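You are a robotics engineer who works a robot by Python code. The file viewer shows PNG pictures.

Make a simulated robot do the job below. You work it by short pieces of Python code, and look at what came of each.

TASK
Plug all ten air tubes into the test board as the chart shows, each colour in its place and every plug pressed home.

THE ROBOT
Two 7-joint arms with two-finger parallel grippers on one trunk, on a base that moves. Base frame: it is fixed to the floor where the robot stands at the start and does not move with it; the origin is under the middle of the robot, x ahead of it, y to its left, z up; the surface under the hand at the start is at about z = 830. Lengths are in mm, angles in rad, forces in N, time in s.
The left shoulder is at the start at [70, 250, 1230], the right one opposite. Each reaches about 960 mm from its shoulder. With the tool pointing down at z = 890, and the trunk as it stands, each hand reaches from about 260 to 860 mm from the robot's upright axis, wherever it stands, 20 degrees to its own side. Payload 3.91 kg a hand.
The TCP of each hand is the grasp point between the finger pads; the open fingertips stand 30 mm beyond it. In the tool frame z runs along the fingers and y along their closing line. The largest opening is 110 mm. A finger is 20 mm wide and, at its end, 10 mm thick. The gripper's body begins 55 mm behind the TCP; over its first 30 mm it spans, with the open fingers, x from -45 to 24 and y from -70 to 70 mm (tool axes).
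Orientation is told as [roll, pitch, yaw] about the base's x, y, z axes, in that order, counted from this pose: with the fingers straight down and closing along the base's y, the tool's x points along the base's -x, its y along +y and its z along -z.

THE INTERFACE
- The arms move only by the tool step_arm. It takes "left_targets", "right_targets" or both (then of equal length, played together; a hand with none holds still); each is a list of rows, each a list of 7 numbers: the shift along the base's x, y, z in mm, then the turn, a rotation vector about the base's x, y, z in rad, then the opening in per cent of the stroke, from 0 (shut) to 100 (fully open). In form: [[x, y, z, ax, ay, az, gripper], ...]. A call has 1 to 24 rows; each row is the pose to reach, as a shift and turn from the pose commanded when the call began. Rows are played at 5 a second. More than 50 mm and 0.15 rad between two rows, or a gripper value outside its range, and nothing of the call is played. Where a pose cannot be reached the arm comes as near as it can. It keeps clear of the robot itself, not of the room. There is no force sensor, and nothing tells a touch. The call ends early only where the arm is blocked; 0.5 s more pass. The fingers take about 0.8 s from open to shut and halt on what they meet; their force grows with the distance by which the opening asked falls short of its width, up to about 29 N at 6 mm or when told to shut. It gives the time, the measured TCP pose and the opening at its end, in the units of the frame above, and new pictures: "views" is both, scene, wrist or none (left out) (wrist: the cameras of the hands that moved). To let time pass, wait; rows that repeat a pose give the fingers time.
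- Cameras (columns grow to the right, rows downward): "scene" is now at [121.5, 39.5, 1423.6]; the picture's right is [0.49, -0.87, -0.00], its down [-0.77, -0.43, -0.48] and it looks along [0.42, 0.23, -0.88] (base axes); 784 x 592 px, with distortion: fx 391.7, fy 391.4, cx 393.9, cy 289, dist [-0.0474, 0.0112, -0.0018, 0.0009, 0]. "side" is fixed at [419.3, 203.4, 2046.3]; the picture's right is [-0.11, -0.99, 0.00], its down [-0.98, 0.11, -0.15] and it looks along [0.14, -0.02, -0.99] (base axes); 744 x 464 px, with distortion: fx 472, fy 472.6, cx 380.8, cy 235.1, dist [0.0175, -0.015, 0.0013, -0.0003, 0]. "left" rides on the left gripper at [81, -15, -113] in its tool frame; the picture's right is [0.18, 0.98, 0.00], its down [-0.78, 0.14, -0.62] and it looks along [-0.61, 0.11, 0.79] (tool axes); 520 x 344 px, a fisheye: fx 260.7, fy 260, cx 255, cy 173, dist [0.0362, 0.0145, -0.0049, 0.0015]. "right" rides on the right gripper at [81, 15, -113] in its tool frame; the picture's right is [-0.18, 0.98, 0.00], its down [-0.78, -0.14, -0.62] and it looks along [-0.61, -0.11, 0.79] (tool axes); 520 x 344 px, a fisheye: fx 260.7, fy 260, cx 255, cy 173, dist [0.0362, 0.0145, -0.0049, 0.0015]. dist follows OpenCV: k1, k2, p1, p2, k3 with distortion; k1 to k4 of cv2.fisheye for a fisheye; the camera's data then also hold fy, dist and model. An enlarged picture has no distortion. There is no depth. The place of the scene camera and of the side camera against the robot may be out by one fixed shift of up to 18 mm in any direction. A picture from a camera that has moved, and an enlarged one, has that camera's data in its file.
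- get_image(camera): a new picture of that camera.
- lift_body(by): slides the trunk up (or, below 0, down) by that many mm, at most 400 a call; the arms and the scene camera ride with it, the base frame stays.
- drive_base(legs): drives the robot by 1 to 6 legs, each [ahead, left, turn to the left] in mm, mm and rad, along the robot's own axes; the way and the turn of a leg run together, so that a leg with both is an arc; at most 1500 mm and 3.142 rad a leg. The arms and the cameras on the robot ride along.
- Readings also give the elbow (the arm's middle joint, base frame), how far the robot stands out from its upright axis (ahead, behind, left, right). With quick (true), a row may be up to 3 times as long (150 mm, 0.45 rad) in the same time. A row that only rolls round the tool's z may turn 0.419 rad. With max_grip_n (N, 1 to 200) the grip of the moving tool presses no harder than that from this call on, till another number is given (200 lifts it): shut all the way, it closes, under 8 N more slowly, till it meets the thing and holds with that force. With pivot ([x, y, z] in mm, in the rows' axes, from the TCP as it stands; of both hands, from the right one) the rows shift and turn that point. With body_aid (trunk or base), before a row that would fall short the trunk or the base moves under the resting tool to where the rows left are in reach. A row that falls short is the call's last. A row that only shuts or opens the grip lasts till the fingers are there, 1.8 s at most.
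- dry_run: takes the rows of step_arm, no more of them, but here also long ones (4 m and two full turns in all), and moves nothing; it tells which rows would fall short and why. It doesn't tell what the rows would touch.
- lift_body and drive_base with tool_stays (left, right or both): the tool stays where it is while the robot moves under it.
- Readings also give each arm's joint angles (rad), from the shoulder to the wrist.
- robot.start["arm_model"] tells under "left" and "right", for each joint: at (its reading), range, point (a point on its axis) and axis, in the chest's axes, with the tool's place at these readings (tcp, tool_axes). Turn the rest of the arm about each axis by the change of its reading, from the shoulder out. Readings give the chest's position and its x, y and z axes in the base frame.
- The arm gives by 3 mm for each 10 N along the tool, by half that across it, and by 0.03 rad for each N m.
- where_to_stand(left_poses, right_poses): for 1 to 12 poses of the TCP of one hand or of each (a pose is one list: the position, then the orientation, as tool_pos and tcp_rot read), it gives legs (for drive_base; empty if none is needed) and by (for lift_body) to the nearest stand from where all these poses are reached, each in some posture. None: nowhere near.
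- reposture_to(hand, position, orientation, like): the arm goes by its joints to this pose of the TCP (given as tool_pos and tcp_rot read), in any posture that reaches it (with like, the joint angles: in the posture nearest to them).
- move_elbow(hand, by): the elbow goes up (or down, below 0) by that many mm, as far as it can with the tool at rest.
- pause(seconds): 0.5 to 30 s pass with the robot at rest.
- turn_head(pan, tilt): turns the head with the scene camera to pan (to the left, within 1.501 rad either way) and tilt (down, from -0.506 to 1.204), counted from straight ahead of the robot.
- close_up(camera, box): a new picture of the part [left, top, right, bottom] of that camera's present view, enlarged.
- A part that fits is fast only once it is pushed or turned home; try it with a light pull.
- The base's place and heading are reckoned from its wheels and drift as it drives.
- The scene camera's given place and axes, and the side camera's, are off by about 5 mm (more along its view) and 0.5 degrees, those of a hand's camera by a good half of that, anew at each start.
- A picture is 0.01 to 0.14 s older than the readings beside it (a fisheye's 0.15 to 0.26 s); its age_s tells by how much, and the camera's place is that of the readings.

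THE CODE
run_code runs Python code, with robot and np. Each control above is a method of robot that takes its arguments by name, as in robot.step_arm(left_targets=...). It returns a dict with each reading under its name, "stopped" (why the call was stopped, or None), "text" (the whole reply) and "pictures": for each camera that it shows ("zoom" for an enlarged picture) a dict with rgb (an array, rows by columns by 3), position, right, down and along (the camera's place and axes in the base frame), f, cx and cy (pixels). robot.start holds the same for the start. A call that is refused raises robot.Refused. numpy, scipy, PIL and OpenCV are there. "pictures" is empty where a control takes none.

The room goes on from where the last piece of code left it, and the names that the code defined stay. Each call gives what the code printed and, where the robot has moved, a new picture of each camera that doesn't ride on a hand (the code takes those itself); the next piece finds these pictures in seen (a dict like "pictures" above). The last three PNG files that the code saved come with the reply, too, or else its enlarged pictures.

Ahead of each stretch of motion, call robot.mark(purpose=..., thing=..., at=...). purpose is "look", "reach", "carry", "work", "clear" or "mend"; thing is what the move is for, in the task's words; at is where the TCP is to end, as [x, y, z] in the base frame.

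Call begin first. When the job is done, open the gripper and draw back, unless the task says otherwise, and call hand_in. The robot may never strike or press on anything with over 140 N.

Request:
begin()

```text
The code runs in /workdir/runs/start0.
time_s: 0.0
left_tool_pos: [469.2, 546.9, 1139.7]
left_tcp_rot: [-0.002, 0.0, 0.0]
left_gripper_width: 110.1
left_joint angles: [0.726, 1.372, -0.326, 1.827, 1.52, -2.002, 0.347]
left_elbow: [140.4, 641.9, 1176.9]
right_tool_pos: [577.2, 8.3, 1068.2]
right_tcp_rot: [-0.001, 0.001, 0.0]
right_gripper_width: 110.0
right_joint angles: [1.384, 0.253, -1.246, 1.6, -1.752, 1.848, -1.85]
right_elbow: [457.3, -331.6, 1165.5]
trunk travel left (down, up): [-665.0, 275.0]
robot x, y, heading: [-0.3, -2.2, -0.002]
stands out: [626.0, 290.0, 716.0, 404.0]
chest position: [5.1, 3.1, 1229.1]
chest axes: [[1.0, 0.0, -0.0036], [0.0, 1.0, -0.0018], [0.0036, 0.0018, 1.0]]
head pan, tilt: [0.508, 1.065]
at 0 s; pictures: scene, side
```

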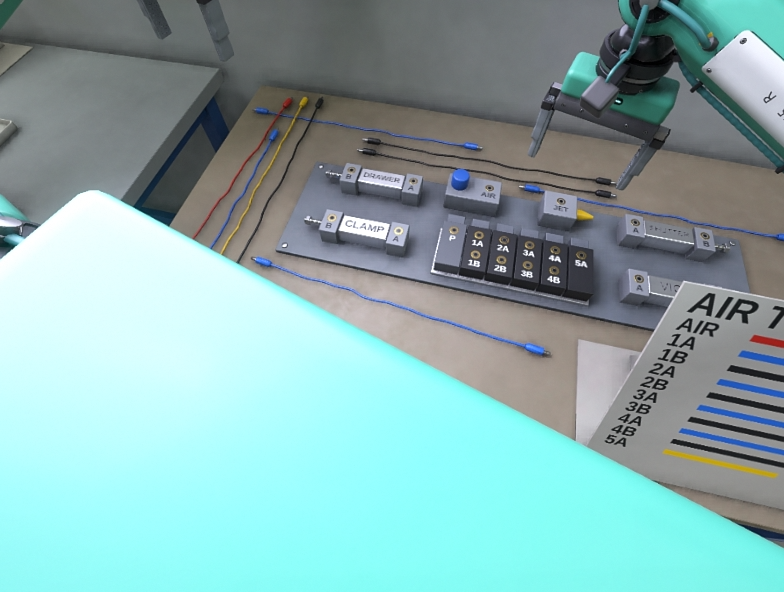

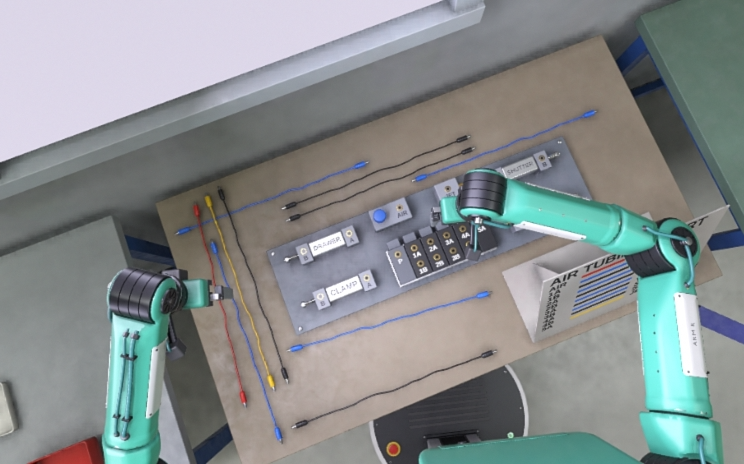

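```python
print(robot.start.keys())
for k,v in robot.start.items():
    if k!='pictures': print(k,v)
for k,v in robot.start['pictures'].items():
    print(k,{a:b for a,b in v.items() if a!='rgb'})
robot.close_up(camera='side',box=[520,190,744,350])
robot.close_up(camera='scene',box=[560,270,784,520])
robot.close_up(camera='side',box=[160,100,620,450])
```

```text
dict_keys(['stopped', 'text', 'time_s', 'left_tool_pos', 'left_tcp_rot', 'left_gripper_width', 'left_joint angles', 'left_elbow', 'right_tool_pos', 'right_tcp_rot', 'right_gripper_width', 'right_joint angles', 'right_elbow', 'trunk travel left (down, up)', 'robot x, y, heading', 'stands out', 'chest position', 'chest axes', 'head pan, tilt', 'pictures', 'arm_model'])
stopped None
text time_s: 0.0
left_tool_pos: [469.2, 546.9, 1139.7]
left_tcp_rot: [-0.002, 0.0, 0.0]
left_gripper_width: 110.1
left_joint angles: [0.726, 1.372, -0.326, 1.827, 1.52, -2.002, 0.347]
left_elbow: [140.4, 641.9, 1176.9]
right_tool_pos: [577.2, 8.3, 1068.2]
right_tcp_rot: [-0.001, 0.001, 0.0]
right_gripper_width: 110.0
right_joint angles: [1.384, 0.253, -1.246, 1.6, -1.752, 1.848, -1.85]
right_elbow: [457.3, -331.6, 1165.5]
trunk travel left (down, up): [-665.0, 275.0]
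robot x, y, heading: [-0.3, -2.2, -0.002]
stands out: [626.0, 290.0, 716.0, 404.0]
chest position: [5.1, 3.1, 1229.1]
chest axes: [[1.0, 0.0, -0.0036], [0.0, 1.0, -0.0018], [0.0036, 0.0018, 1.0]]
head pan, tilt: [0.508, 1.065]
time_s 0.0
left_tool_pos [469.2, 546.9, 1139.7]
left_tcp_rot [-0.002, 0.0, 0.0]
left_gripper_width 110.1
left_joint angles [0.726, 1.372, -0.326, 1.827, 1.52, -2.002, 0.347]
left_elbow [140.4, 641.9, 1176.9]
right_tool_pos [577.2, 8.3, 1068.2]
right_tcp_rot [-0.001, 0.001, 0.0]
right_gripper_width 110.0
right_joint angles [1.384, 0.253, -1.246, 1.6, -1.752, 1.848, -1.85]
right_elbow [457.3, -331.6, 1165.5]
trunk travel left (down, up) [-665.0, 275.0]
robot x, y, heading [-0.3, -2.2, -0.002]
stands out [626.0, 290.0, 716.0, 404.0]
chest position [5.1, 3.1, 1229.1]
chest axes [[1.0, 0.0, -0.0036], [0.0, 1.0, -0.0018], [0.0036, 0.0018, 1.0]]
head pan, tilt [0.508, 1.065]
arm_model {'left': {'at': [0.72571, 1.37113, -0.32568, 1.82666, 1.52088, -2.00102, 0.34697], 'range': [[-1.15192, 2.96706], [-0.40143, 2.56563], [-2.56563, 2.56563], [0.03491, 2.51327], [-2.86234, 2.86234], [-2.00713, 2.00713], [-3.00197, 3.00197]], 'point': [[65.6, 172.1, 0.9], [65.6, 247.7, 1.0], [81.5, 365.4, -16.5], [136.8, 638.6, -49.5], [244.9, 620.5, -0.4], [459.3, 542.5, 105.6], [459.6, 542.6, 50.6]], 'axis': [[0.0, -1.0, -0.0018], [0.7456, -0.0012, 0.6664], [-0.1322, -0.9804, 0.1461], [0.3802, -0.1863, -0.906], [-0.8522, 0.3103, -0.4214], [-0.3401, -0.9404, -0.0045], [-0.006, -0.0027, 1.0]], 'slides': [False, False, False, False, False, False, False], 'tcp': [460.4, 543.0, -84.4], 'tool_axes': [[-1.0, 0.0001, -0.006], [0.0001, 1.0, 0.0027], [0.006, 0.0027, -1.0]]}, 'right': {'at': [1.38352, 0.2536, -1.24547, 1.60029, -1.75301, 1.84795, -1.85022], 'range': [[-1.15192, 2.96706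], [-0.40143, 2.56563], [-2.56563, 2.56563], [0.03491, 2.51327], [-2.86234, 2.86234], [-2.00713, 2.00713], [-3.00197, 3.00197]], 'point': [[65.6, -176.7, 0.2], [65.6, -252.3, 0.1], [179.8, -282.3, -21.2], [452.1, -334.1, -65.3], [502.6, -229.2, -35.8], [569.0, 3.2, 34.1], [569.3, 3.3, -20.9]], 'axis': [[0.0, -1.0, -0.0018], [-0.1826, 0.0018, -0.9832], [0.9518, -0.2505, -0.1772], [0.0942, -0.3112, 0.9457], [0.2638, 0.9237, 0.2777], [-0.9611, 0.276, -0.0051], [0.0061, 0.0026, -1.0]], 'slides': [False, False, False, False, False, False, False], 'tcp': [570.1, 3.7, -155.9], 'tool_axes': [[-1.0, 0.0003, -0.0061], [0.0002, 1.0, 0.0026], [0.0061, 0.0026, -1.0]]}}
scene {'position': array([ 121.5,   39.5, 1423.6]), 'right': array([ 4.856e-01, -8.742e-01, -1.000e-04]), 'down': array([-0.7661, -0.4255, -0.4817]), 'along': array([ 0.421 ,  0.234 , -0.8764]), 'f': 391.7, 'cx': 393.9, 'cy': 289.0, 'fy': 391.4, 'dist': array([-0.0474,  0.0112, -0.0018,  0.0009,  0.    ]), 'model': 'radial', 'age_s': 0.034}
right {'position': array([ 495.9,   23. , 1180.7]), 'right': array([ 0.1785,  0.9839, -0.003 ]), 'down': array([ 0.7766, -0.1389,  0.6145]), 'along': array([ 0.6042, -0.1119, -0.7889]), 'f': 260.7, 'cx': 255.0, 'cy': 173.0, 'fy': 260.0, 'dist': array([ 0.0362,  0.0145, -0.0049,  0.0015]), 'model': 'fisheye', 'age_s': 0.198}
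left {'position': array([ 388.4,  531.6, 1252.6]), 'right': array([-1.78e-01,  9.84e-01, -8.00e-04]), 'down': array([0.7763, 0.141 , 0.6145]), 'along': array([ 0.6048,  0.1088, -0.789 ]), 'f': 260.7, 'cx': 255.0, 'cy': 173.0, 'fy': 260.0, 'dist': array([ 0.0362,  0.0145, -0.0049,  0.0015]), 'model': 'fisheye', 'age_s': 0.166}
side {'position': array([ 419.3,  203.4, 2046.3]), 'right': array([-0.107 , -0.9943,  0.    ]), 'down': array([-0.9836,  0.1059, -0.1457]), 'along': array([ 0.1449, -0.0156, -0.9893]), 'f': 472.0, 'cx': 380.8, 'cy': 235.1, 'fy': 472.6, 'dist': array([ 0.0175, -0.015 ,  0.0013, -0.0003,  0.    ]), 'model': 'radial', 'age_s': 0.105}
at 0 s; pictures: 002_zoom.png, 003_zoom.png, 004_zoom.png
```

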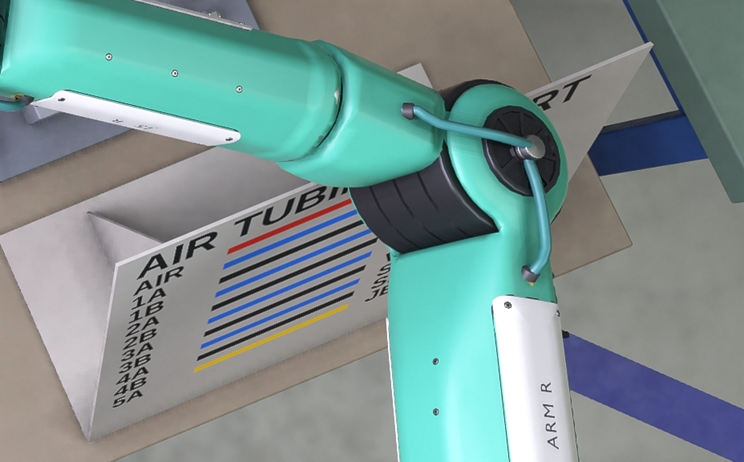

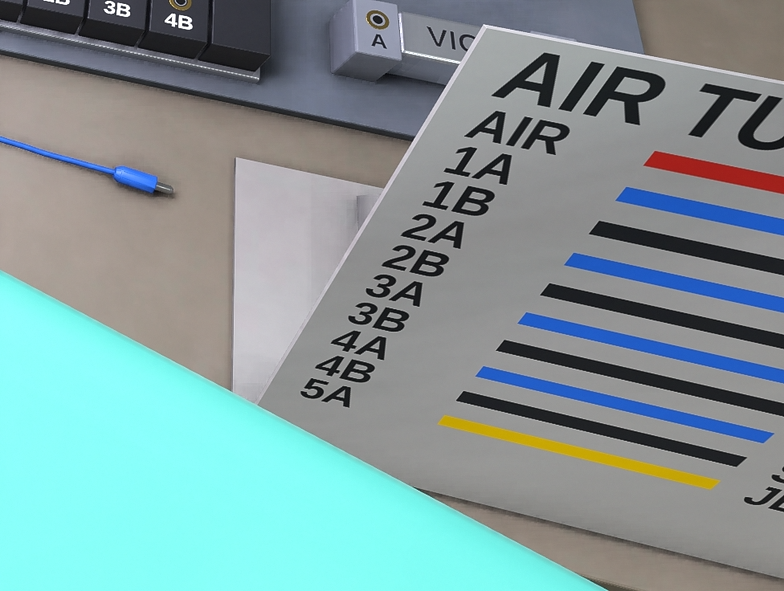

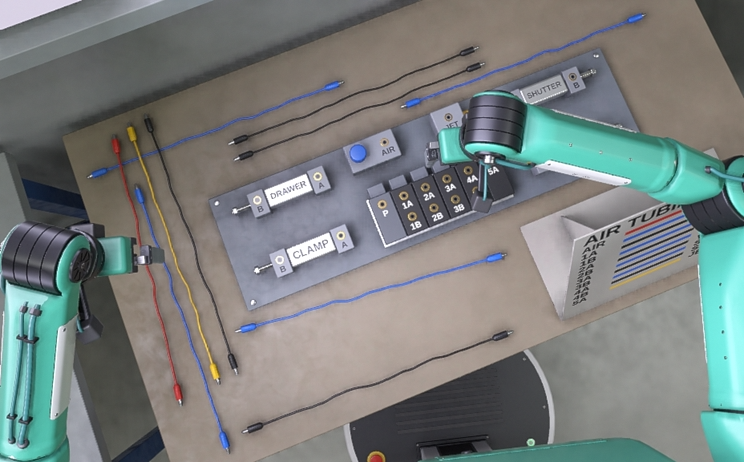

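```python
from PIL import Image
import cv2
def save(p,name,scale=1):
    im=Image.fromarray(p['rgb'])
    if scale!=1: im=im.resize((int(im.width*scale),int(im.height*scale)),Image.LANCZOS)
    im.save(name)
S0=robot.start['pictures']
save(S0['right'],'r0.png',2); save(S0['left'],'l0.png',2)
robot.mark(purpose='look',thing='chart',at=[577,8,1068])
r=robot.turn_head(pan=-0.55,tilt=0.95)
print(r['text'])
```

```text
time_s: 1.7
left_tool_pos: [468.9, 547.1, 1139.5]
left_tcp_rot: [-0.002, 0.0, 0.0]
left_gripper_width: 110.1
left_joint angles: [0.724, 1.372, -0.325, 1.826, 1.522, -2.0, 0.346]
left_elbow: [142.1, 640.2, 1180.1]
right_tool_pos: [577.4, 8.1, 1068.3]
right_tcp_rot: [-0.001, 0.001, 0.0]
right_gripper_width: 110.0
right_joint angles: [1.384, 0.253, -1.246, 1.599, -1.752, 1.848, -1.85]
right_elbow: [457.3, -331.6, 1165.5]
trunk travel left (down, up): [-665.0, 275.0]
robot x, y, heading: [-0.3, -2.2, -0.002]
stands out: [627.0, 290.0, 716.0, 404.0]
chest position: [5.1, 3.0, 1229.1]
chest axes: [[1.0, 0.0, -0.0036], [0.0, 1.0, -0.0018], [0.0036, 0.0018, 1.0]]
head pan, tilt: [-0.548, 0.948]
at 2 s; pictures: scene, side, r0.png, l0.png
```

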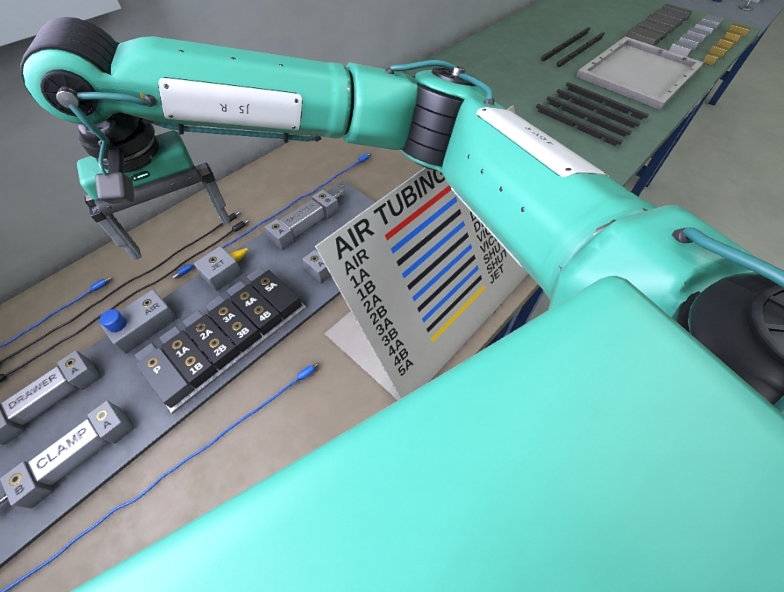

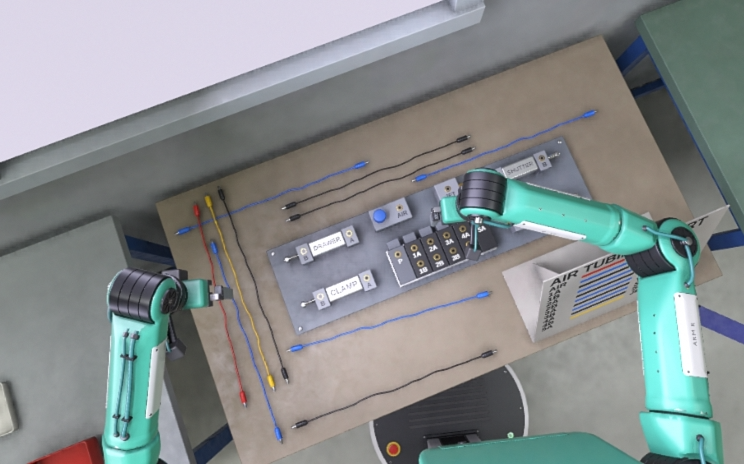

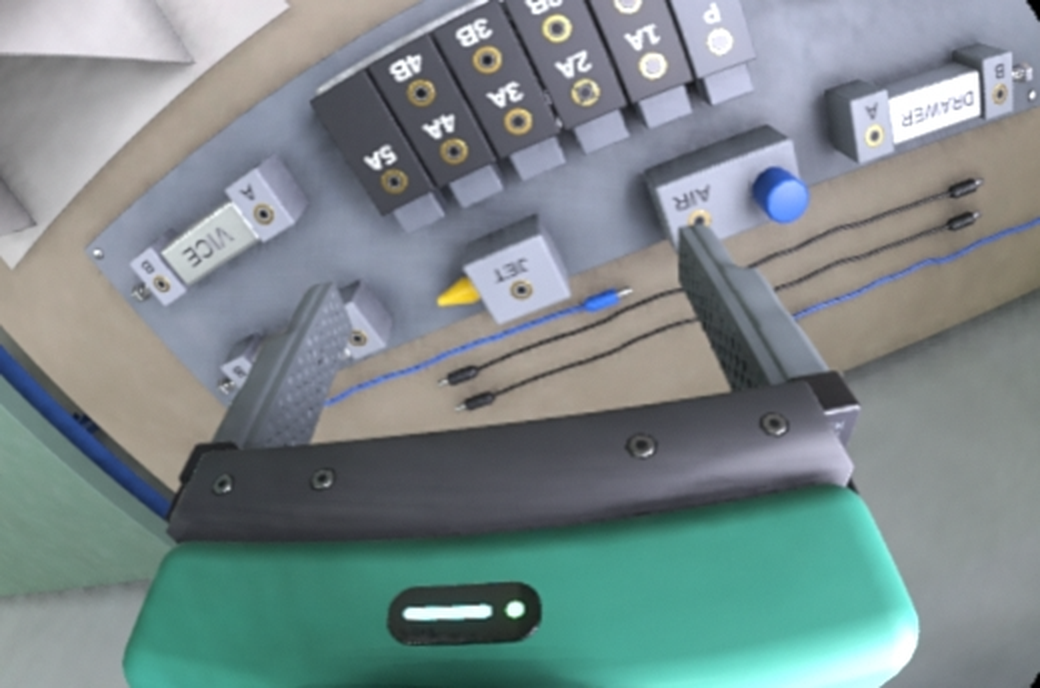

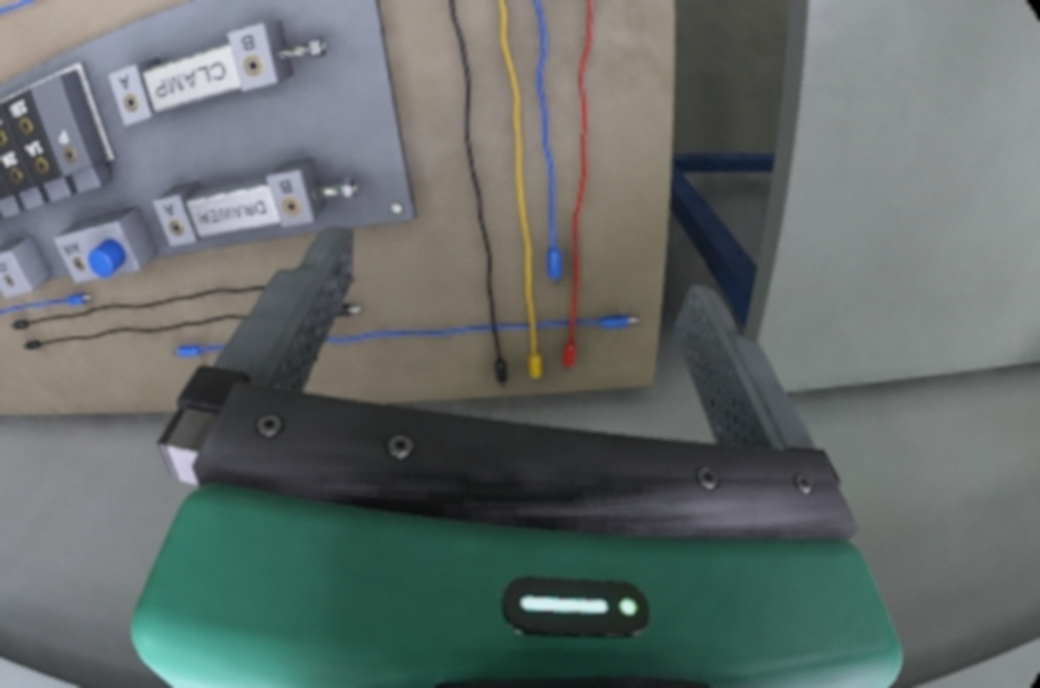

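```python
robot.close_up(camera='scene',box=[400,150,560,310])
robot.close_up(camera='scene',box=[260,335,340,395])
robot.close_up(camera='scene',box=[90,230,330,420])
```

```text
at 2 s; pictures: 007_zoom.png, 008_zoom.png, 009_zoom.png
```

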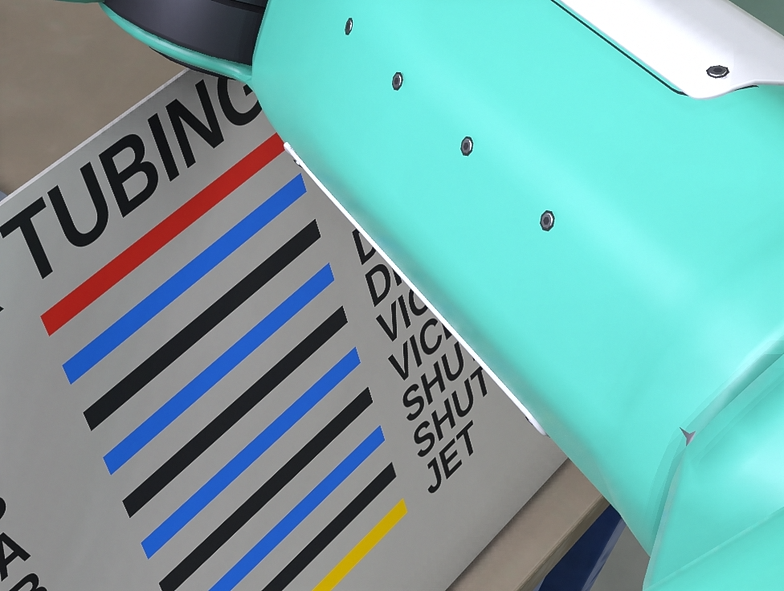

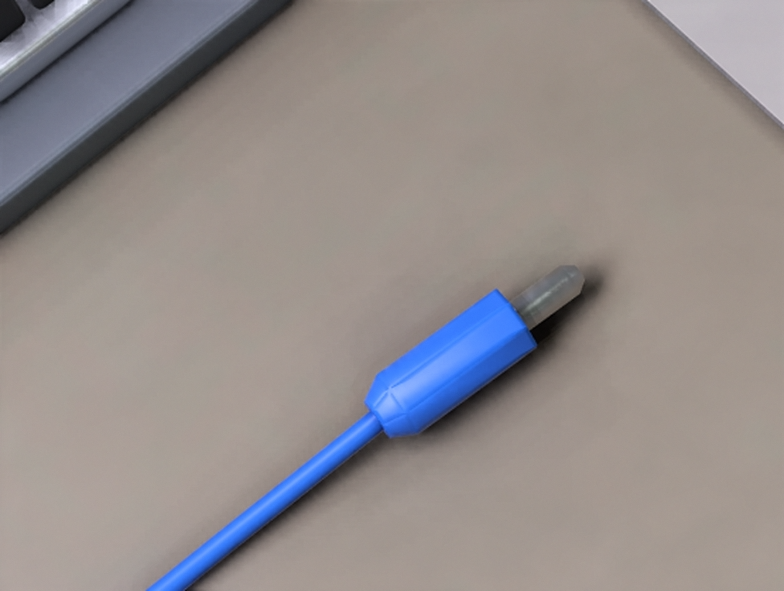

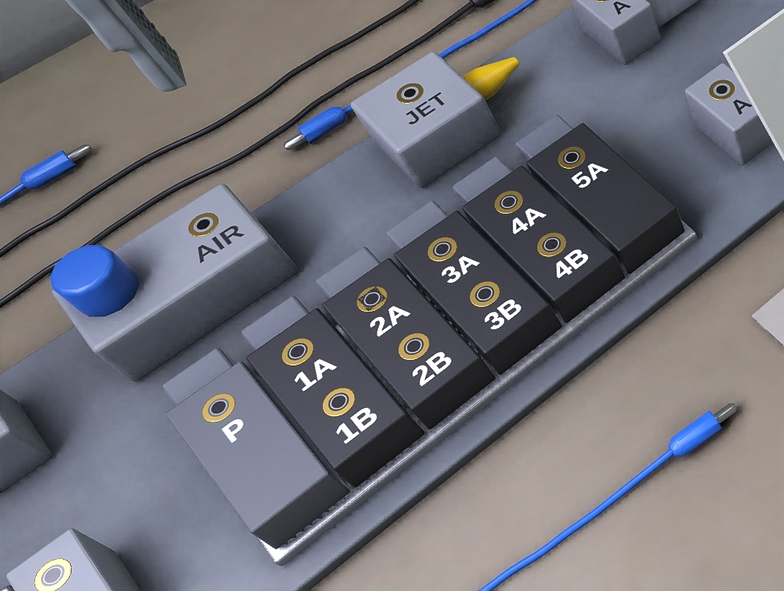

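```python
import pickle, os
from scipy.spatial.transform import Rotation as Rot
np.set_printoptions(precision=2,suppress=True,linewidth=160)
def camR(p): 
    M=np.array([p['right'],p['down'],p['along']],float)
    U,_,Vt=np.linalg.svd(M); return U@Vt
def proj(p,X):
    X=np.atleast_2d(np.array(X,float)); c=(X-p['position'])@camR(p).T
    x=c[:,0]/c[:,2]; y=c[:,1]/c[:,2]; m=p.get('model'); d=p.get('dist')
    if d is not None and m=='radial':
        r2=x*x+y*y; k=1+d[0]*r2+d[1]*r2**2+d[4]*r2**3
        x,y=x*k+2*d[2]*x*y+d[3]*(r2+2*x*x), y*k+d[2]*(r2+2*y*y)+2*d[3]*x*y
    elif d is not None and m=='fisheye':
        r=np.hypot(c[:,0],c[:,1]); t=np.arctan2(r,c[:,2]); td=t*(1+d[0]*t**2+d[1]*t**4+d[2]*t**6+d[3]*t**8)
        x=c[:,0]/np.maximum(r,1e-9)*td; y=c[:,1]/np.maximum(r,1e-9)*td
    return np.stack([p['f']*x+p['cx'],p.get('fy',p['f'])*y+p['cy']],1)
def ray(p,uv):
    uv=np.array(uv,float); m=p.get('model'); d=p.get('dist')
    K=np.array([[p['f'],0,p['cx']],[0,p.get('fy',p['f']),p['cy']],[0,0,1]])
    if d is not None and m=='radial': x,y=cv2.undistortPoints(uv.reshape(1,1,2),K,np.array(d)).ravel()
    elif d is not None and m=='fisheye': x,y=cv2.fisheye.undistortPoints(uv.reshape(1,1,2),K,np.array(d)).ravel()
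    else: x=(uv[0]-p['cx'])/p['f']; y=(uv[1]-p['cy'])/p.get('fy',p['f'])
    v=camR(p).T@np.array([x,y,1.]); return v/np.linalg.norm(v)
def onz(p,uv,z):
    v=ray(p,uv); return p['position']+v*(z-p['position'][2])/v[2]
def tri(obs):
    A=np.zeros((3,3)); b=np.zeros(3)
    for p,uv in obs:
        v=ray(p,uv); M=np.eye(3)-np.outer(v,v); A+=M; b+=M@p['position']
    X=np.linalg.solve(A,b)
    return X,[float(np.linalg.norm(np.cross(X-p['position'],ray(p,uv)))) for p,uv in obs]
def zoom(cam,box):
    return robot.close_up(camera=cam,box=[int(b) for b in box])['pictures']['zoom']
S1=dict(seen)
z=zoom('side',[260,220,420,340]); print({a:b for a,b in z.items() if a!='rgb'}, z['rgb'].shape)
z2=zoom('side',[160,170,320,270])
z3=zoom('side',[220,330,380,450])
sd=S1['side']
for n,uv in dict(red_f=(197,208),red_n=(243,400),b1f=(213,246),b1n=(279,436),yf=(208,200),yn=(272,385),k1f=(221,192),k1n=(285,377),b2l=(182,232),b2r=(362,165),k2l=(289,207),k2r=(464,138),k3l=(293,218),k3r=(468,150),b3l=(420,178),b3r=(590,114),b4l=(296,348),b4r=(484,294),k4l=(301,424),k4r=(489,353),tFL=(156,203),tFR=(602,37),tNR=(722,275),bFL=(267,250),bNL=(298,334),bFR=(563,137)).items():
    print(n,onz(sd,uv,836))
```

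```text
{'position': array([ 419.3,  203.4, 2046.3]), 'right': array([-0.11, -0.99,  0.  ]), 'down': array([-0.98,  0.11, -0.15]), 'along': array([ 0.14, -0.02, -0.99]), 'f': 1821.6, 'cx': 529.0, 'cy': 58.0, 'age_s': 0.076} (462, 744, 3)
red_f [719.01 653.14 836.  ]
red_n [226.6  564.44 836.  ]
b1f [614.83 617.29 836.  ]
b1n [133.51 482.8  836.  ]
yf [737.25 623.58 836.  ]
yn [254.12 491.25 836.  ]
k1f [755.02 588.67 836.  ]
k1n [269.59 457.96 836.  ]
b2l [659.91 694.72 836.  ]
b2r [788.35 213.77 836.  ]
k2l [695.98 414.87 836.  ]
k2r [833.22 -64.71 836.  ]
k3l [665.77 406.82 836.  ]
k3r [799.12 -70.9  836.  ]
b3l [736.75  65.18 836.  ]
b3r [ 863.35 -409.73  836.  ]
b4l [336.22 425.41 836.  ]
b4r [418.28 -60.37 836.  ]
k4l [155.23 427.51 836.  ]
k4r [272.64 -52.32 836.  ]
tFL [743.76 758.37 836.  ]
tFR [1079.47 -480.35  836.  ]
tNR [ 402.26 -669.39  836.  ]
bFL [589.49 480.   836.  ]
bNL [369.76 417.72 836.  ]
bFR [ 807.54 -327.4   836.  ]
at 2 s; pictures: 010_zoom.png, 011_zoom.png, 012_zoom.png
```

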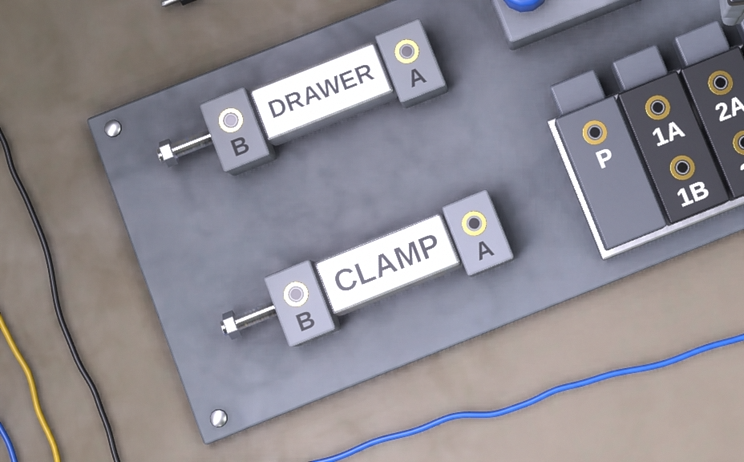

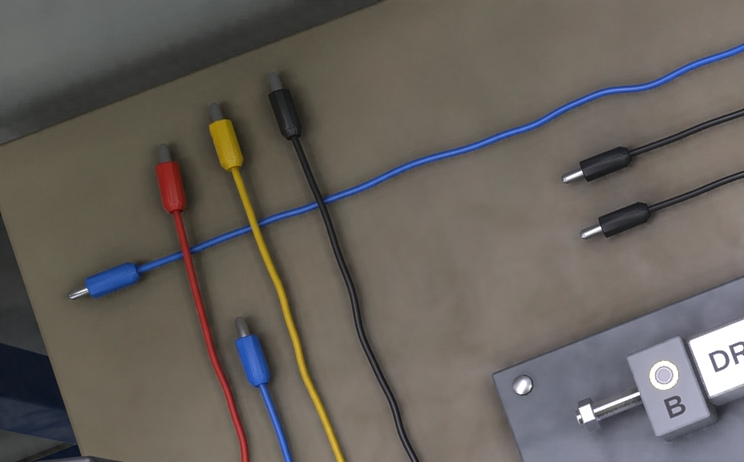

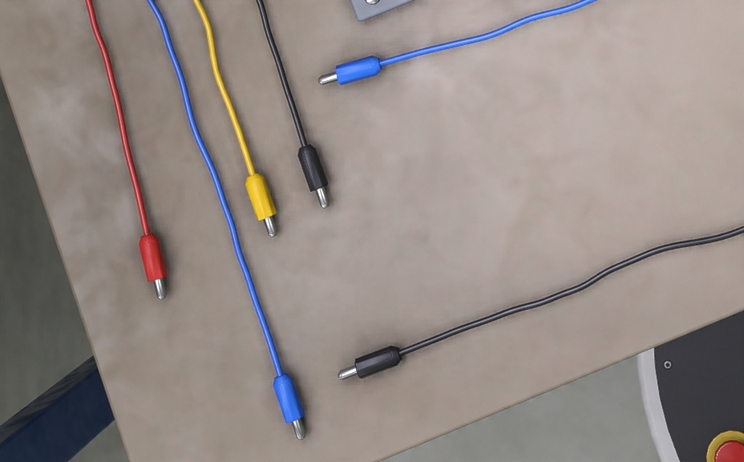

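```python
sc0=S0['scene']
px0={'P':(454,230),'1A':(479,235),'1B':(475,254),'2A':(504,240),'2B':(502,259),'3A':(529,245),'3B':(528,265),'4A':(555,250),'4B':(555,270),'5A':(582,255),'AIR':(488,186),'JET':(561,201),'DRA':(413,180),'DRB':(351,169),'CLA':(399,230),'CLB':(331,218),'SHA':(637,221),'SHB':(708,233),'VIA':(640,278)}
pxs={'P':(388+11,254),'1A':(413.5,247.5),'1B':(419,260.5),'2A':(429.5,242.5),'2B':(435,255.5),'AIR':(399.5,208),'DRA':(347.4,233.7),'DRB':(309.5,248),'CLA':(362,270),'CLB':(323.6,286)}
for k,uv in {'P':(594,132),'1A':(657,107),'1B':(682,167),'2A':(720,82),'DRA':(406,50),'DRB':(230,120),'CLA':(473,223),'CLB':(296,293)}.items():
    print(k,tri([(sc0,px0[k]),(z,uv)]))
for k in px0: print(k,onz(sc0,px0[k],870))
zr=zoom('right',[320,90,440,210]); zl=zoom('left',[90,100,210,220]); zs=zoom('scene',[70,150,250,280])
```

```text
P (array([537.59, 149.71, 877.18]), [1.34019682166366, 1.340196821663653])
1A (array([549.5 , 107.44, 876.35]), [1.4072621103111012, 1.40726211031106])
1B (array([508.8 ,  96.9 , 878.03]), [2.190059816538708, 2.190059816538662])
2A (array([561.4 ,  65.25, 875.6 ]), [1.7862353559862785, 1.7862353559862285])
DRA (array([602.94, 264.73, 881.88]), [1.3165480784266173, 1.3165480784265777])
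DRB (array([569.7 , 381.  , 883.15]), [0.8603328031522498, 0.8603328031521597])
CLA (array([487.68, 232.38, 881.8 ]), [0.5064560234493016, 0.5064560234493904])
CLB (array([454.88, 349.74, 879.71]), [1.7717757446953857, 1.7717757446953113])
P [542.49 152.4  870.  ]
1A [553.92 109.56 870.  ]
1B [513.65  99.83 870.  ]
2A [565.26  67.23 870.  ]
2B [526.56  55.8  870.  ]
3A [576.51  25.37 870.  ]
3B [536.65  13.02 870.  ]
4A [588.54 -17.6  870.  ]
4B [549.37 -30.12 870.  ]
5A [601.36 -61.73 870.  ]
AIR [668.69 139.64 870.  ]
JET [701.15   6.47 870.  ]
DRA [612.87 270.86 870.  ]
DRB [580.14 390.07 870.  ]
CLA [495.41 237.03 870.  ]
CLB [459.82 356.78 870.  ]
SHA [ 724.24 -130.05  870.  ]
SHB [ 761.26 -250.87  870.  ]
VIA [ 604.06 -160.73  870.  ]
at 2 s; pictures: 013_zoom.png, 014_zoom.png, 015_zoom.png
```

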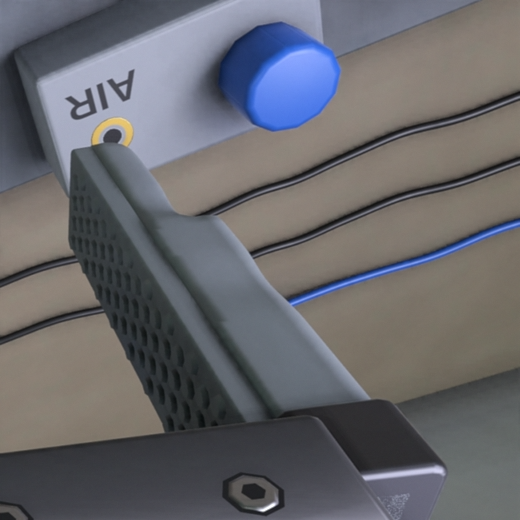

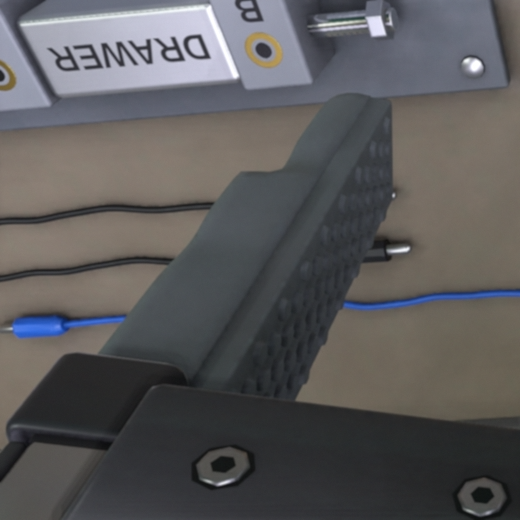

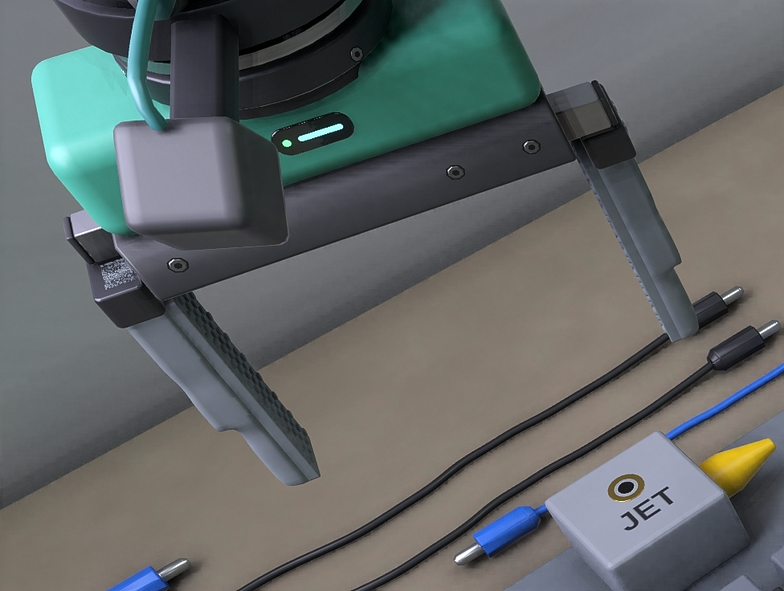

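```python
from scipy import ndimage as ndi
from scipy.optimize import least_squares, minimize
SZ={'side':(744,464),'scene':(784,592),'left':(520,344),'right':(520,344)}
def full(cam): return robot.get_image(camera=cam)['pictures'][cam]
def zoom_at(cam,pf,X,half=None):
    uv=proj(pf,X)[0]; W,H=SZ[cam]
    hw=half or W/12; hh=hw*H/W
    if not(3<uv[0]<W-3 and 3<uv[1]<H-3): return None
    cx=np.clip(uv[0],hw,W-hw); cy=np.clip(uv[1],hh,H-hh)
    return zoom(cam,[round(cx-hw),round(cy-hh),round(cx+hw),round(cy+hh)])
def ortho(p,C,half=20,res=0.1,ex=(0,-1,0),ey=(-1,0,0),halfy=None):
    hy=halfy or half
    gx=np.arange(-half,half+1e-6,res); gy=np.arange(-hy,hy+1e-6,res); U,V=np.meshgrid(gx,gy)
    X=np.array(C,float)+U.reshape(-1,1)*np.array(ex,float)+V.reshape(-1,1)*np.array(ey,float)
    uv=proj(p,X).astype(np.float32)
    return cv2.remap(p['rgb'],uv[:,0].reshape(U.shape),uv[:,1].reshape(U.shape),cv2.INTER_CUBIC)
SK={k:onz(sc0,px0[k],877 if k[0] in 'P12345' else 881) for k in px0}
SK['VIB']=SK['VIA']+(SK['SHB']-SK['SHA'])
F={c:full(c) for c in SZ}
Z={}
for c in SZ:
    for k in SK:
        zz=zoom_at(c,F[c],SK[k])
        if zz is not None: Z[c,k]=zz
def sheet(ims,n,labels=None):
    h,w=ims[0].shape[:2]; rows=(len(ims)+n-1)//n
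    S=np.zeros((rows*h,n*w,3),np.uint8)
    for i,im in enumerate(ims):
        im=im.copy()
        if labels: cv2.putText(im,str(labels[i]),(2,12),cv2.FONT_HERSHEY_SIMPLEX,0.45,(255,0,255),1)
        S[i//n*h:i//n*h+h,i%n*w:i%n*w+w]=im
    return S
keys=list(Z)
Image.fromarray(sheet([ortho(Z[k],SK[k[1]],18,0.3) for k in keys],11,[k[0][:2]+k[1] for k in keys])).save('sheet.png')
```

```text
at 2 s; pictures: sheet.png
```

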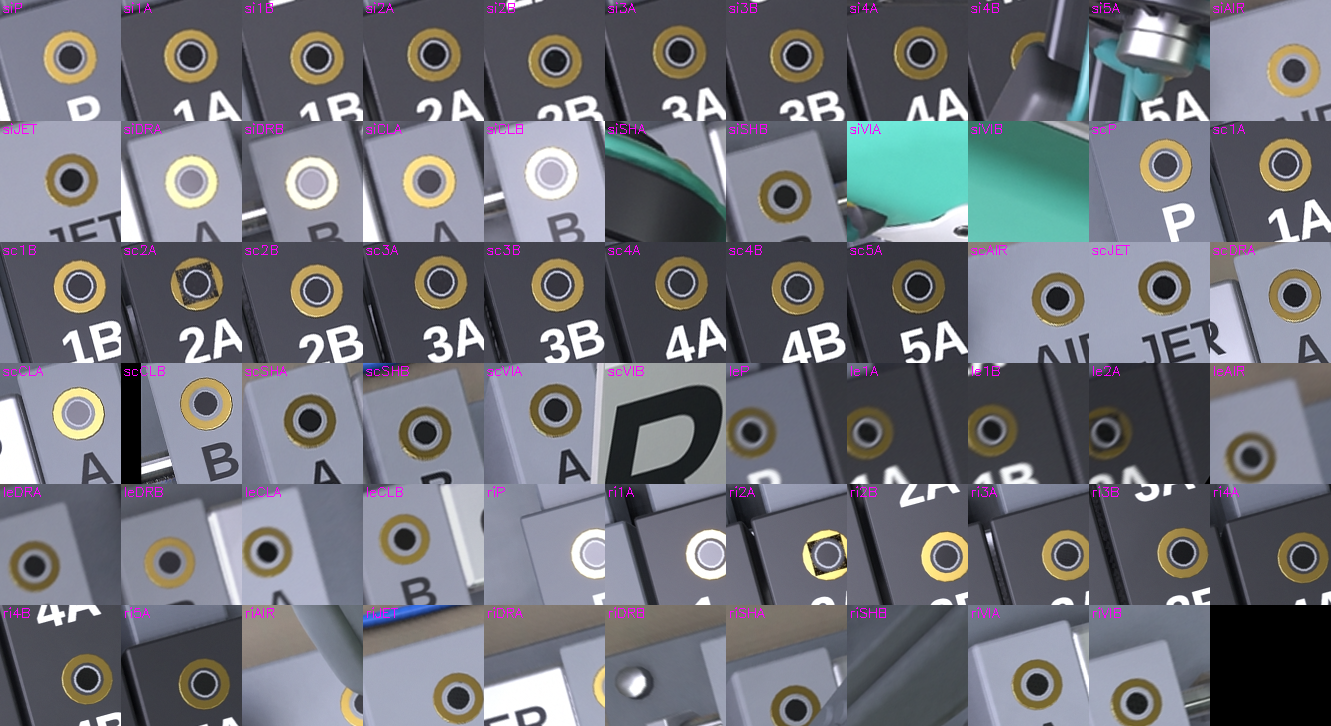

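```python
def ringfit(p,C,search=20,res=0.2):
    C=np.array(C,float); H=search+10
    im=ortho(p,C,H,res).astype(np.float32)
    im=cv2.GaussianBlur(im,(0,0),1.0)
    gx=cv2.Sobel(im,cv2.CV_32F,1,0); gy=cv2.Sobel(im,cv2.CV_32F,0,1)
    # orientation (double angle) field
    a=(gx*gx-gy*gy).sum(2); b=(2*gx*gy).sum(2); m=np.sqrt(a*a+b*b)+1e-6
    w=np.sqrt(m); w=w/(w+40); a=a/m*w; b=b/m*w
    n=int(8.8/res); u,v=np.meshgrid(np.arange(-n,n+1)*res,np.arange(-n,n+1)*res); r=np.hypot(u,v); t=np.arctan2(v,u)
    k=((r>2.3)&(r<8.6))/np.maximum(r,1)
    s=cv2.filter2D(a,-1,(k*np.cos(2*t)).astype(np.float32))+cv2.filter2D(b,-1,(k*np.sin(2*t)).astype(np.float32))
    N=s.shape[0]; e=int(10/res); s2=s[e:N-e,e:N-e]; i,j=np.unravel_index(s2.argmax(),s2.shape); i+=e;j+=e
    sc=s[i,j]/k.sum()
    # refine: least squares point nearest to all gradient lines
    yy,xx=np.mgrid[:N,:N]; c=np.array([j,i],float)
    Jxx=(gx*gx).sum(2);Jyy=(gy*gy).sum(2);Jxy=(gx*gy).sum(2)
    for it in range(5):
        dx=xx-c[0];dy=yy-c[1];rr=np.hypot(dx,dy)*res
        al=(a*(dx*dx-dy*dy)+b*2*dx*dy)/np.maximum(dx*dx+dy*dy,1)/np.maximum(w,1e-6)
        W=((rr>2.3)&(rr<8.6)&(al>0.85))/(np.sqrt(m)+40)
        A=np.array([[(W*Jyy).sum(),-(W*Jxy).sum()],[-(W*Jxy).sum(),(W*Jxx).sum()]])
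        B=np.array([(W*(Jyy*xx-Jxy*yy)).sum(),(W*(-Jxy*xx+Jxx*yy)).sum()])
        try: c=np.linalg.solve(A,B)
        except: break
    X=C+(c[0]*res-H)*np.array([0,-1,0])+(c[1]*res-H)*np.array([-1,0,0])
    return X,float(sc)
OB={}
for (c,k),p in Z.items():
    X,s=ringfit(p,SK[k],search=20 if c=='right' else 15)
    OB[c,k]=(X,s)
keys=list(Z)
def cross(im):
    im=im.copy();h,w=im.shape[:2]; cv2.drawMarker(im,(w//2,h//2),(255,0,0),cv2.MARKER_CROSS,10,1);return im
Image.fromarray(sheet([cross(ortho(Z[k],OB[k][0],15,0.25)) for k in keys],11,[k[0][:2]+k[1]+' %.2f'%OB[k][1] for k in keys])).save('sheet.png')
```

```text
at 2 s; pictures: sheet.png
```

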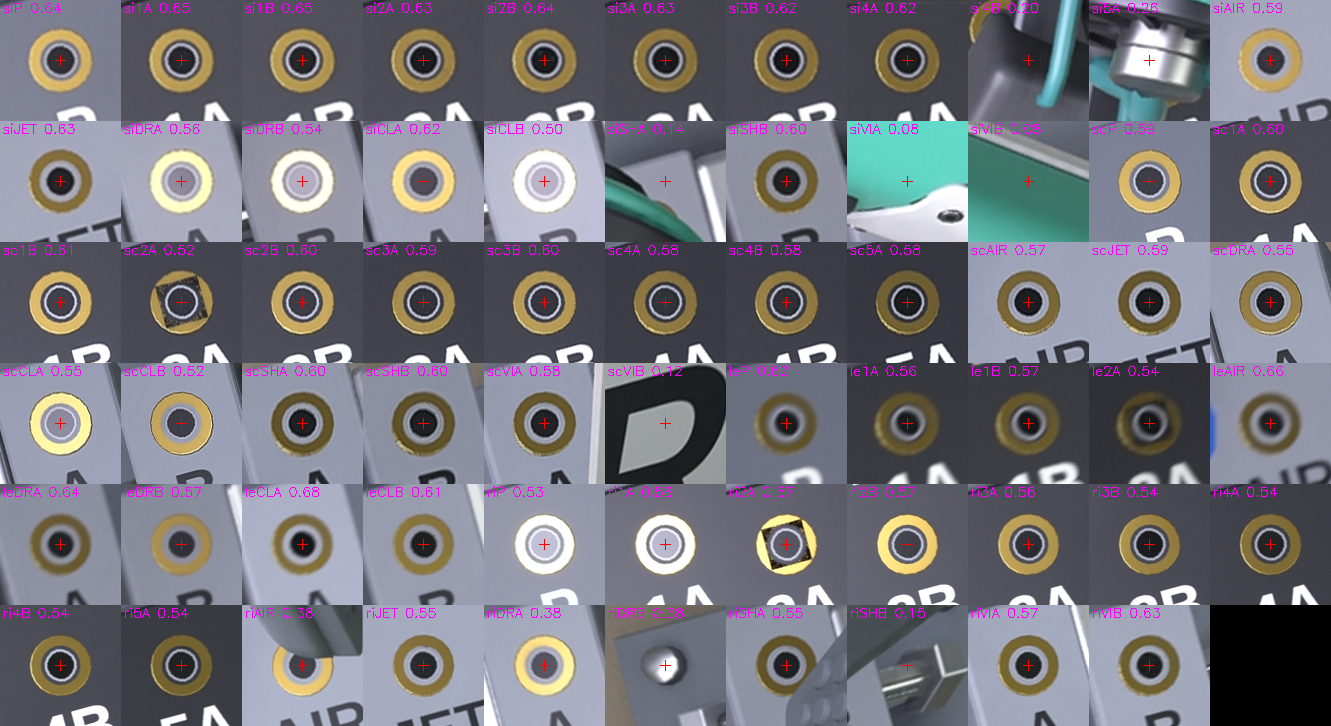

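```python
OBS=[]  # (cam, viewid, pos, R, dir_cam, name)
def addobs(cam,vid,p,X,name):
    R=camR(p); d=R@(np.array(X)-p['position']); d/=np.linalg.norm(d)
    OBS.append((cam,vid,np.array(p['position'],float),R,d,name))
for (c,k),(X,s) in OB.items():
    if s>0.45 and (c,k) not in [('right','DRB')]: addobs(c,'v0'+c,Z[c,k],X,k)
CAL={c:np.zeros(6) for c in SZ}
CAMS=list(SZ)
def fix(p,cam,cal=None):
    c=CAL[cam] if cal is None else cal
    R=camR(p); q=dict(p); q['position']=np.array(p['position'])+R.T@c[:3]
    R2=Rot.from_rotvec(c[3:]/1000).as_matrix()@R
    q['right'],q['down'],q['along']=R2; return q
PT={k:v.copy() for k,v in SK.items()}
def BA(verbose=True,extra=None):
    names=sorted({o[5] for o in OBS}); views=sorted({o[1] for o in OBS})
    ni={n:i for i,n in enumerate(names)}; vi={n:i for i,n in enumerate(views)}
    ci=np.array([CAMS.index(o[0]) for o in OBS]); pi=np.array([ni[o[5]] for o in OBS]); wi=np.array([vi[o[1]] for o in OBS])
    P=np.array([o[2] for o in OBS]); RR=np.array([o[3] for o in OBS]); D=np.array([o[4] for o in OBS])
    sig=np.array([{'side':0.00015,'scene':0.0002,'left':0.0005,'right':0.0004}[o[0]] for o in OBS])
    x0=np.concatenate([np.concatenate([CAL[c] for c in CAMS]),np.zeros(6*len(views)),np.concatenate([PT[n] for n in names])])
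    pri=np.array([[12,12,14,7,7,7],[12,12,14,7,7,7],[2.5,2.5,3,4,4,4],[2.5,2.5,3,4,4,4]],float)
    nv=len(views)
    def res(x):
        C=x[:24].reshape(4,6); V=x[24:24+6*nv].reshape(-1,6); X=x[24+6*nv:].reshape(-1,3)
        T=C[ci]+V[wi]
        q=np.einsum('nij,nj->ni',RR,X[pi]-P)-T[:,:3]
        q=Rot.from_rotvec(T[:,3:]/1000).apply(q); q/=np.linalg.norm(q,axis=1)[:,None]
        r=[((q-D)/sig[:,None]).ravel(),(C/pri).ravel(),(V/np.array([.3,.3,.3,1,1,1])).ravel()]
        # groups level
        for g in (['P','1A','1B','2A','2B','3A','3B','4A','4B','5A'],['DRA','DRB','CLA','CLB','SHA','SHB','VIA','VIB']):
            zz=np.array([X[ni[k],2] for k in g if k in ni]); r.append((zz-zz.mean())/0.05)
        if extra: r.append(extra(C,X,ni))
        return np.concatenate(r)
    s=least_squares(res,x0,loss='soft_l1',f_scale=2)
    x=s.x
    for i,c in enumerate(CAMS): CAL[c]=x[6*i:6*i+6]
    X=x[24+6*nv:].reshape(-1,3)
    cov=np.linalg.pinv(s.jac.T@s.jac); sd_=np.sqrt(np.diag(cov))
    for n in names: PT[n]=X[ni[n]]
    r=res(x)[:3*len(OBS)].reshape(-1,3)
    if verbose:
        print('rms',np.sqrt((r**2).sum(1).mean()/2),'worst',[(OBS[i][1],OBS[i][5],round(float(np.linalg.norm(r[i])),1)) for i in np.argsort(-np.linalg.norm(r,axis=1))[:4]])
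        for i,c in enumerate(CAMS): print(c,CAL[c],sd_[6*i:6*i+6])
        if verbose>1:
            for n in names: print(n,PT[n],sd_[24+6*nv+3*ni[n]:][:3])
    return x[24:24+6*nv].reshape(-1,6),views
BA(2)
```

```text
rms 0.15222129898937775 worst [('v0side', '2B', 0.5), ('v0side', '2A', 0.5), ('v0scene', '2B', 0.4), ('v0side', '3A', 0.4)]
side [ 2.55  2.72  3.96 -1.58 -1.79 -3.38] [4.38 5.82 5.52 4.9  3.5  2.64]
scene [12.84  5.59  2.66  5.07  1.99 -0.72] [3.55 2.33 2.73 1.8  2.42 2.36]
left [-0.05 -0.86 -1.27 -1.42  2.41 -0.51] [2.38 1.99 2.26 2.6  2.49 2.32]
right [ 1.01  1.35  1.14  0.14 -1.94 -0.37] [2.35 2.   2.37 2.56 2.5  2.35]
1A [550.13 100.25 860.64] [2.3  2.2  3.34]
1B [509.35  89.11 860.64] [2.21 2.23 3.34]
2A [561.79  57.53 860.64] [2.35 2.36 3.34]
2B [521.    46.34 860.63] [2.25 2.39 3.34]
3A [573.5   14.78 860.64] [2.41 2.55 3.34]
3B [532.68   3.63 860.64] [2.3  2.58 3.34]
4A [585.18 -27.97 860.64] [2.47 2.75 3.34]
4B [544.35 -39.12 860.64] [2.36 2.8  3.34]
5A [596.85 -70.74 860.64] [2.54 2.98 3.34]
AIR [656.14 125.   865.73] [2.64 2.17 3.34]
CLA [488.23 227.41 862.66] [2.13 1.87 3.31]
CLB [455.79 345.91 862.66] [2.1  1.89 3.31]
DRA [604.83 259.29 862.66] [2.42 1.89 3.31]
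DRB [572.36 377.79 862.66] [2.33 1.98 3.31]
JET [691.26  -3.25 865.71] [2.87 2.68 3.33]
P [538.45 142.99 860.64] [2.25 2.06 3.34]
SHA [ 713.22 -137.18  862.66] [3.08 3.4  3.31]
SHB [ 745.79 -255.79  862.66] [3.34 4.11 3.31]
VIA [ 596.57 -168.99  862.66] [2.62 3.53 3.31]
VIB [ 629.01 -287.42  862.66] [2.87 4.36 3.31]
at 2 s; pictures: none, as the robot has not moved
```

```python
import time
ua=(PT['P']-PT['5A']); ua/=np.linalg.norm(ua); ua[2]=0; vb=np.cross(ua,[0,0,1.]); O=(PT['P']+PT['5A'])/2; O[2]=0
def B(a,b,z=0): return O+a*ua+b*vb+np.array([0,0,z])
def toB(X): X=np.array(X); return np.array([(X-O)@ua,(X-O)@vb,X[2]])
for k in PT: print(k,toB(PT[k]))
g1=fix(zoom('side',[420,160,540,270]),'side')
g2=fix(zoom('side',[100,250,250,370]),'side')
g3=fix(zoom('scene',[10,10,250,270]),'scene')
```

```text
P [110.78  -0.   860.64]
1A [ 66.47  -0.   860.64]
1B [ 66.48 -42.27 860.64]
2A [ 22.19  -0.01 860.64]
2B [ 22.15 -42.31 860.63]
3A [-22.13   0.01 860.64]
3B [-22.12 -42.31 860.64]
4A [-66.45   0.01 860.64]
4B [-66.45 -42.31 860.64]
5A [-110.78    0.    860.64]
AIR [ 62.41 108.78 865.73]
JET [-70.57 108.86 865.71]
DRA [205.47  94.68 862.66]
DRB [328.34  94.59 862.66]
CLA [205.45 -26.19 862.66]
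CLB [328.32 -26.26 862.66]
SHA [-205.55   94.74  862.66]
SHB [-328.55   94.89  862.66]
VIA [-205.48  -26.17  862.66]
VIB [-328.28  -26.1   862.66]
at 2 s; pictures: 085_zoom.png, 086_zoom.png, 087_zoom.png
```

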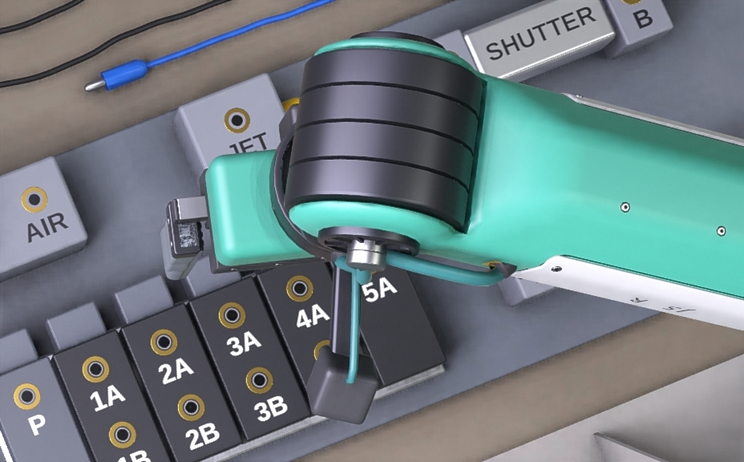

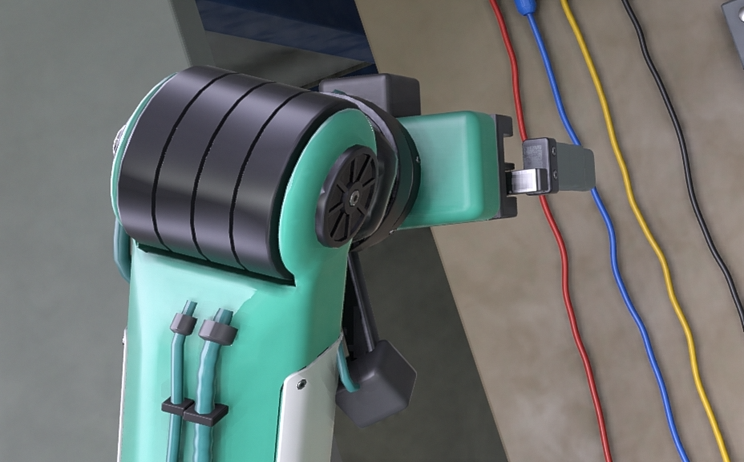

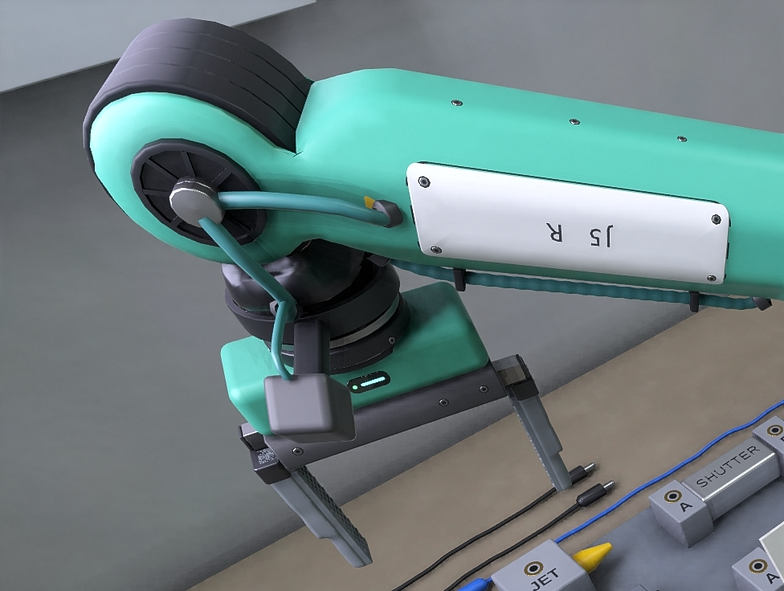

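```python
def grid(im,half,res,halfy=None,step=5):
    im=im.copy(); hy=halfy or half
    for g in np.arange(-int(half/step)*step,half+.01,step):
        x=int(round((g+half)/res)); cv2.line(im,(x,0),(x,8 if g%10 else 14),(255,255,0),1); 
        if g%10==0: cv2.putText(im,str(int(g)),(x-8,26),cv2.FONT_HERSHEY_SIMPLEX,0.35,(255,255,0),1)
    for g in np.arange(-int(hy/step)*step,hy+.01,step):
        y=int(round((g+hy)/res)); cv2.line(im,(0,y),(8 if g%10 else 14,y),(255,255,0),1)
        if g%10==0: cv2.putText(im,str(int(g)),(16,y+4),cv2.FONT_HERSHEY_SIMPLEX,0.35,(255,255,0),1)
    return im
def look(cam,X,half=None):
    pf=fix(full(cam),cam); zz=zoom_at(cam,pf,X,half)
    return None if zz is None else fix(zz,cam)
ims=[];lab=[]
for nm,uv in [('b4r',(484,294)),('b3l',(420,178))]:
    C=onz(fix(sd,'side'),uv,828)
    for cam in ['side','scene','right']:
        p=look(cam,C)
        if p is None: continue
        ims.append(grid(ortho(p,C,32,0.1,-ua,-vb,halfy=18),32,0.1,18)); lab.append(nm+cam)
    print(nm,C,toB(C))
Image.fromarray(sheet(ims,2,lab)).save('sheet.png')
```

```text
b4r [416.69 -65.32 828.  ] [ -58.07 -172.36  828.  ]
b3l [736.75  59.47 828.  ] [-22.05 169.27 828.  ]
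at 2 s; pictures: sheet.png
```

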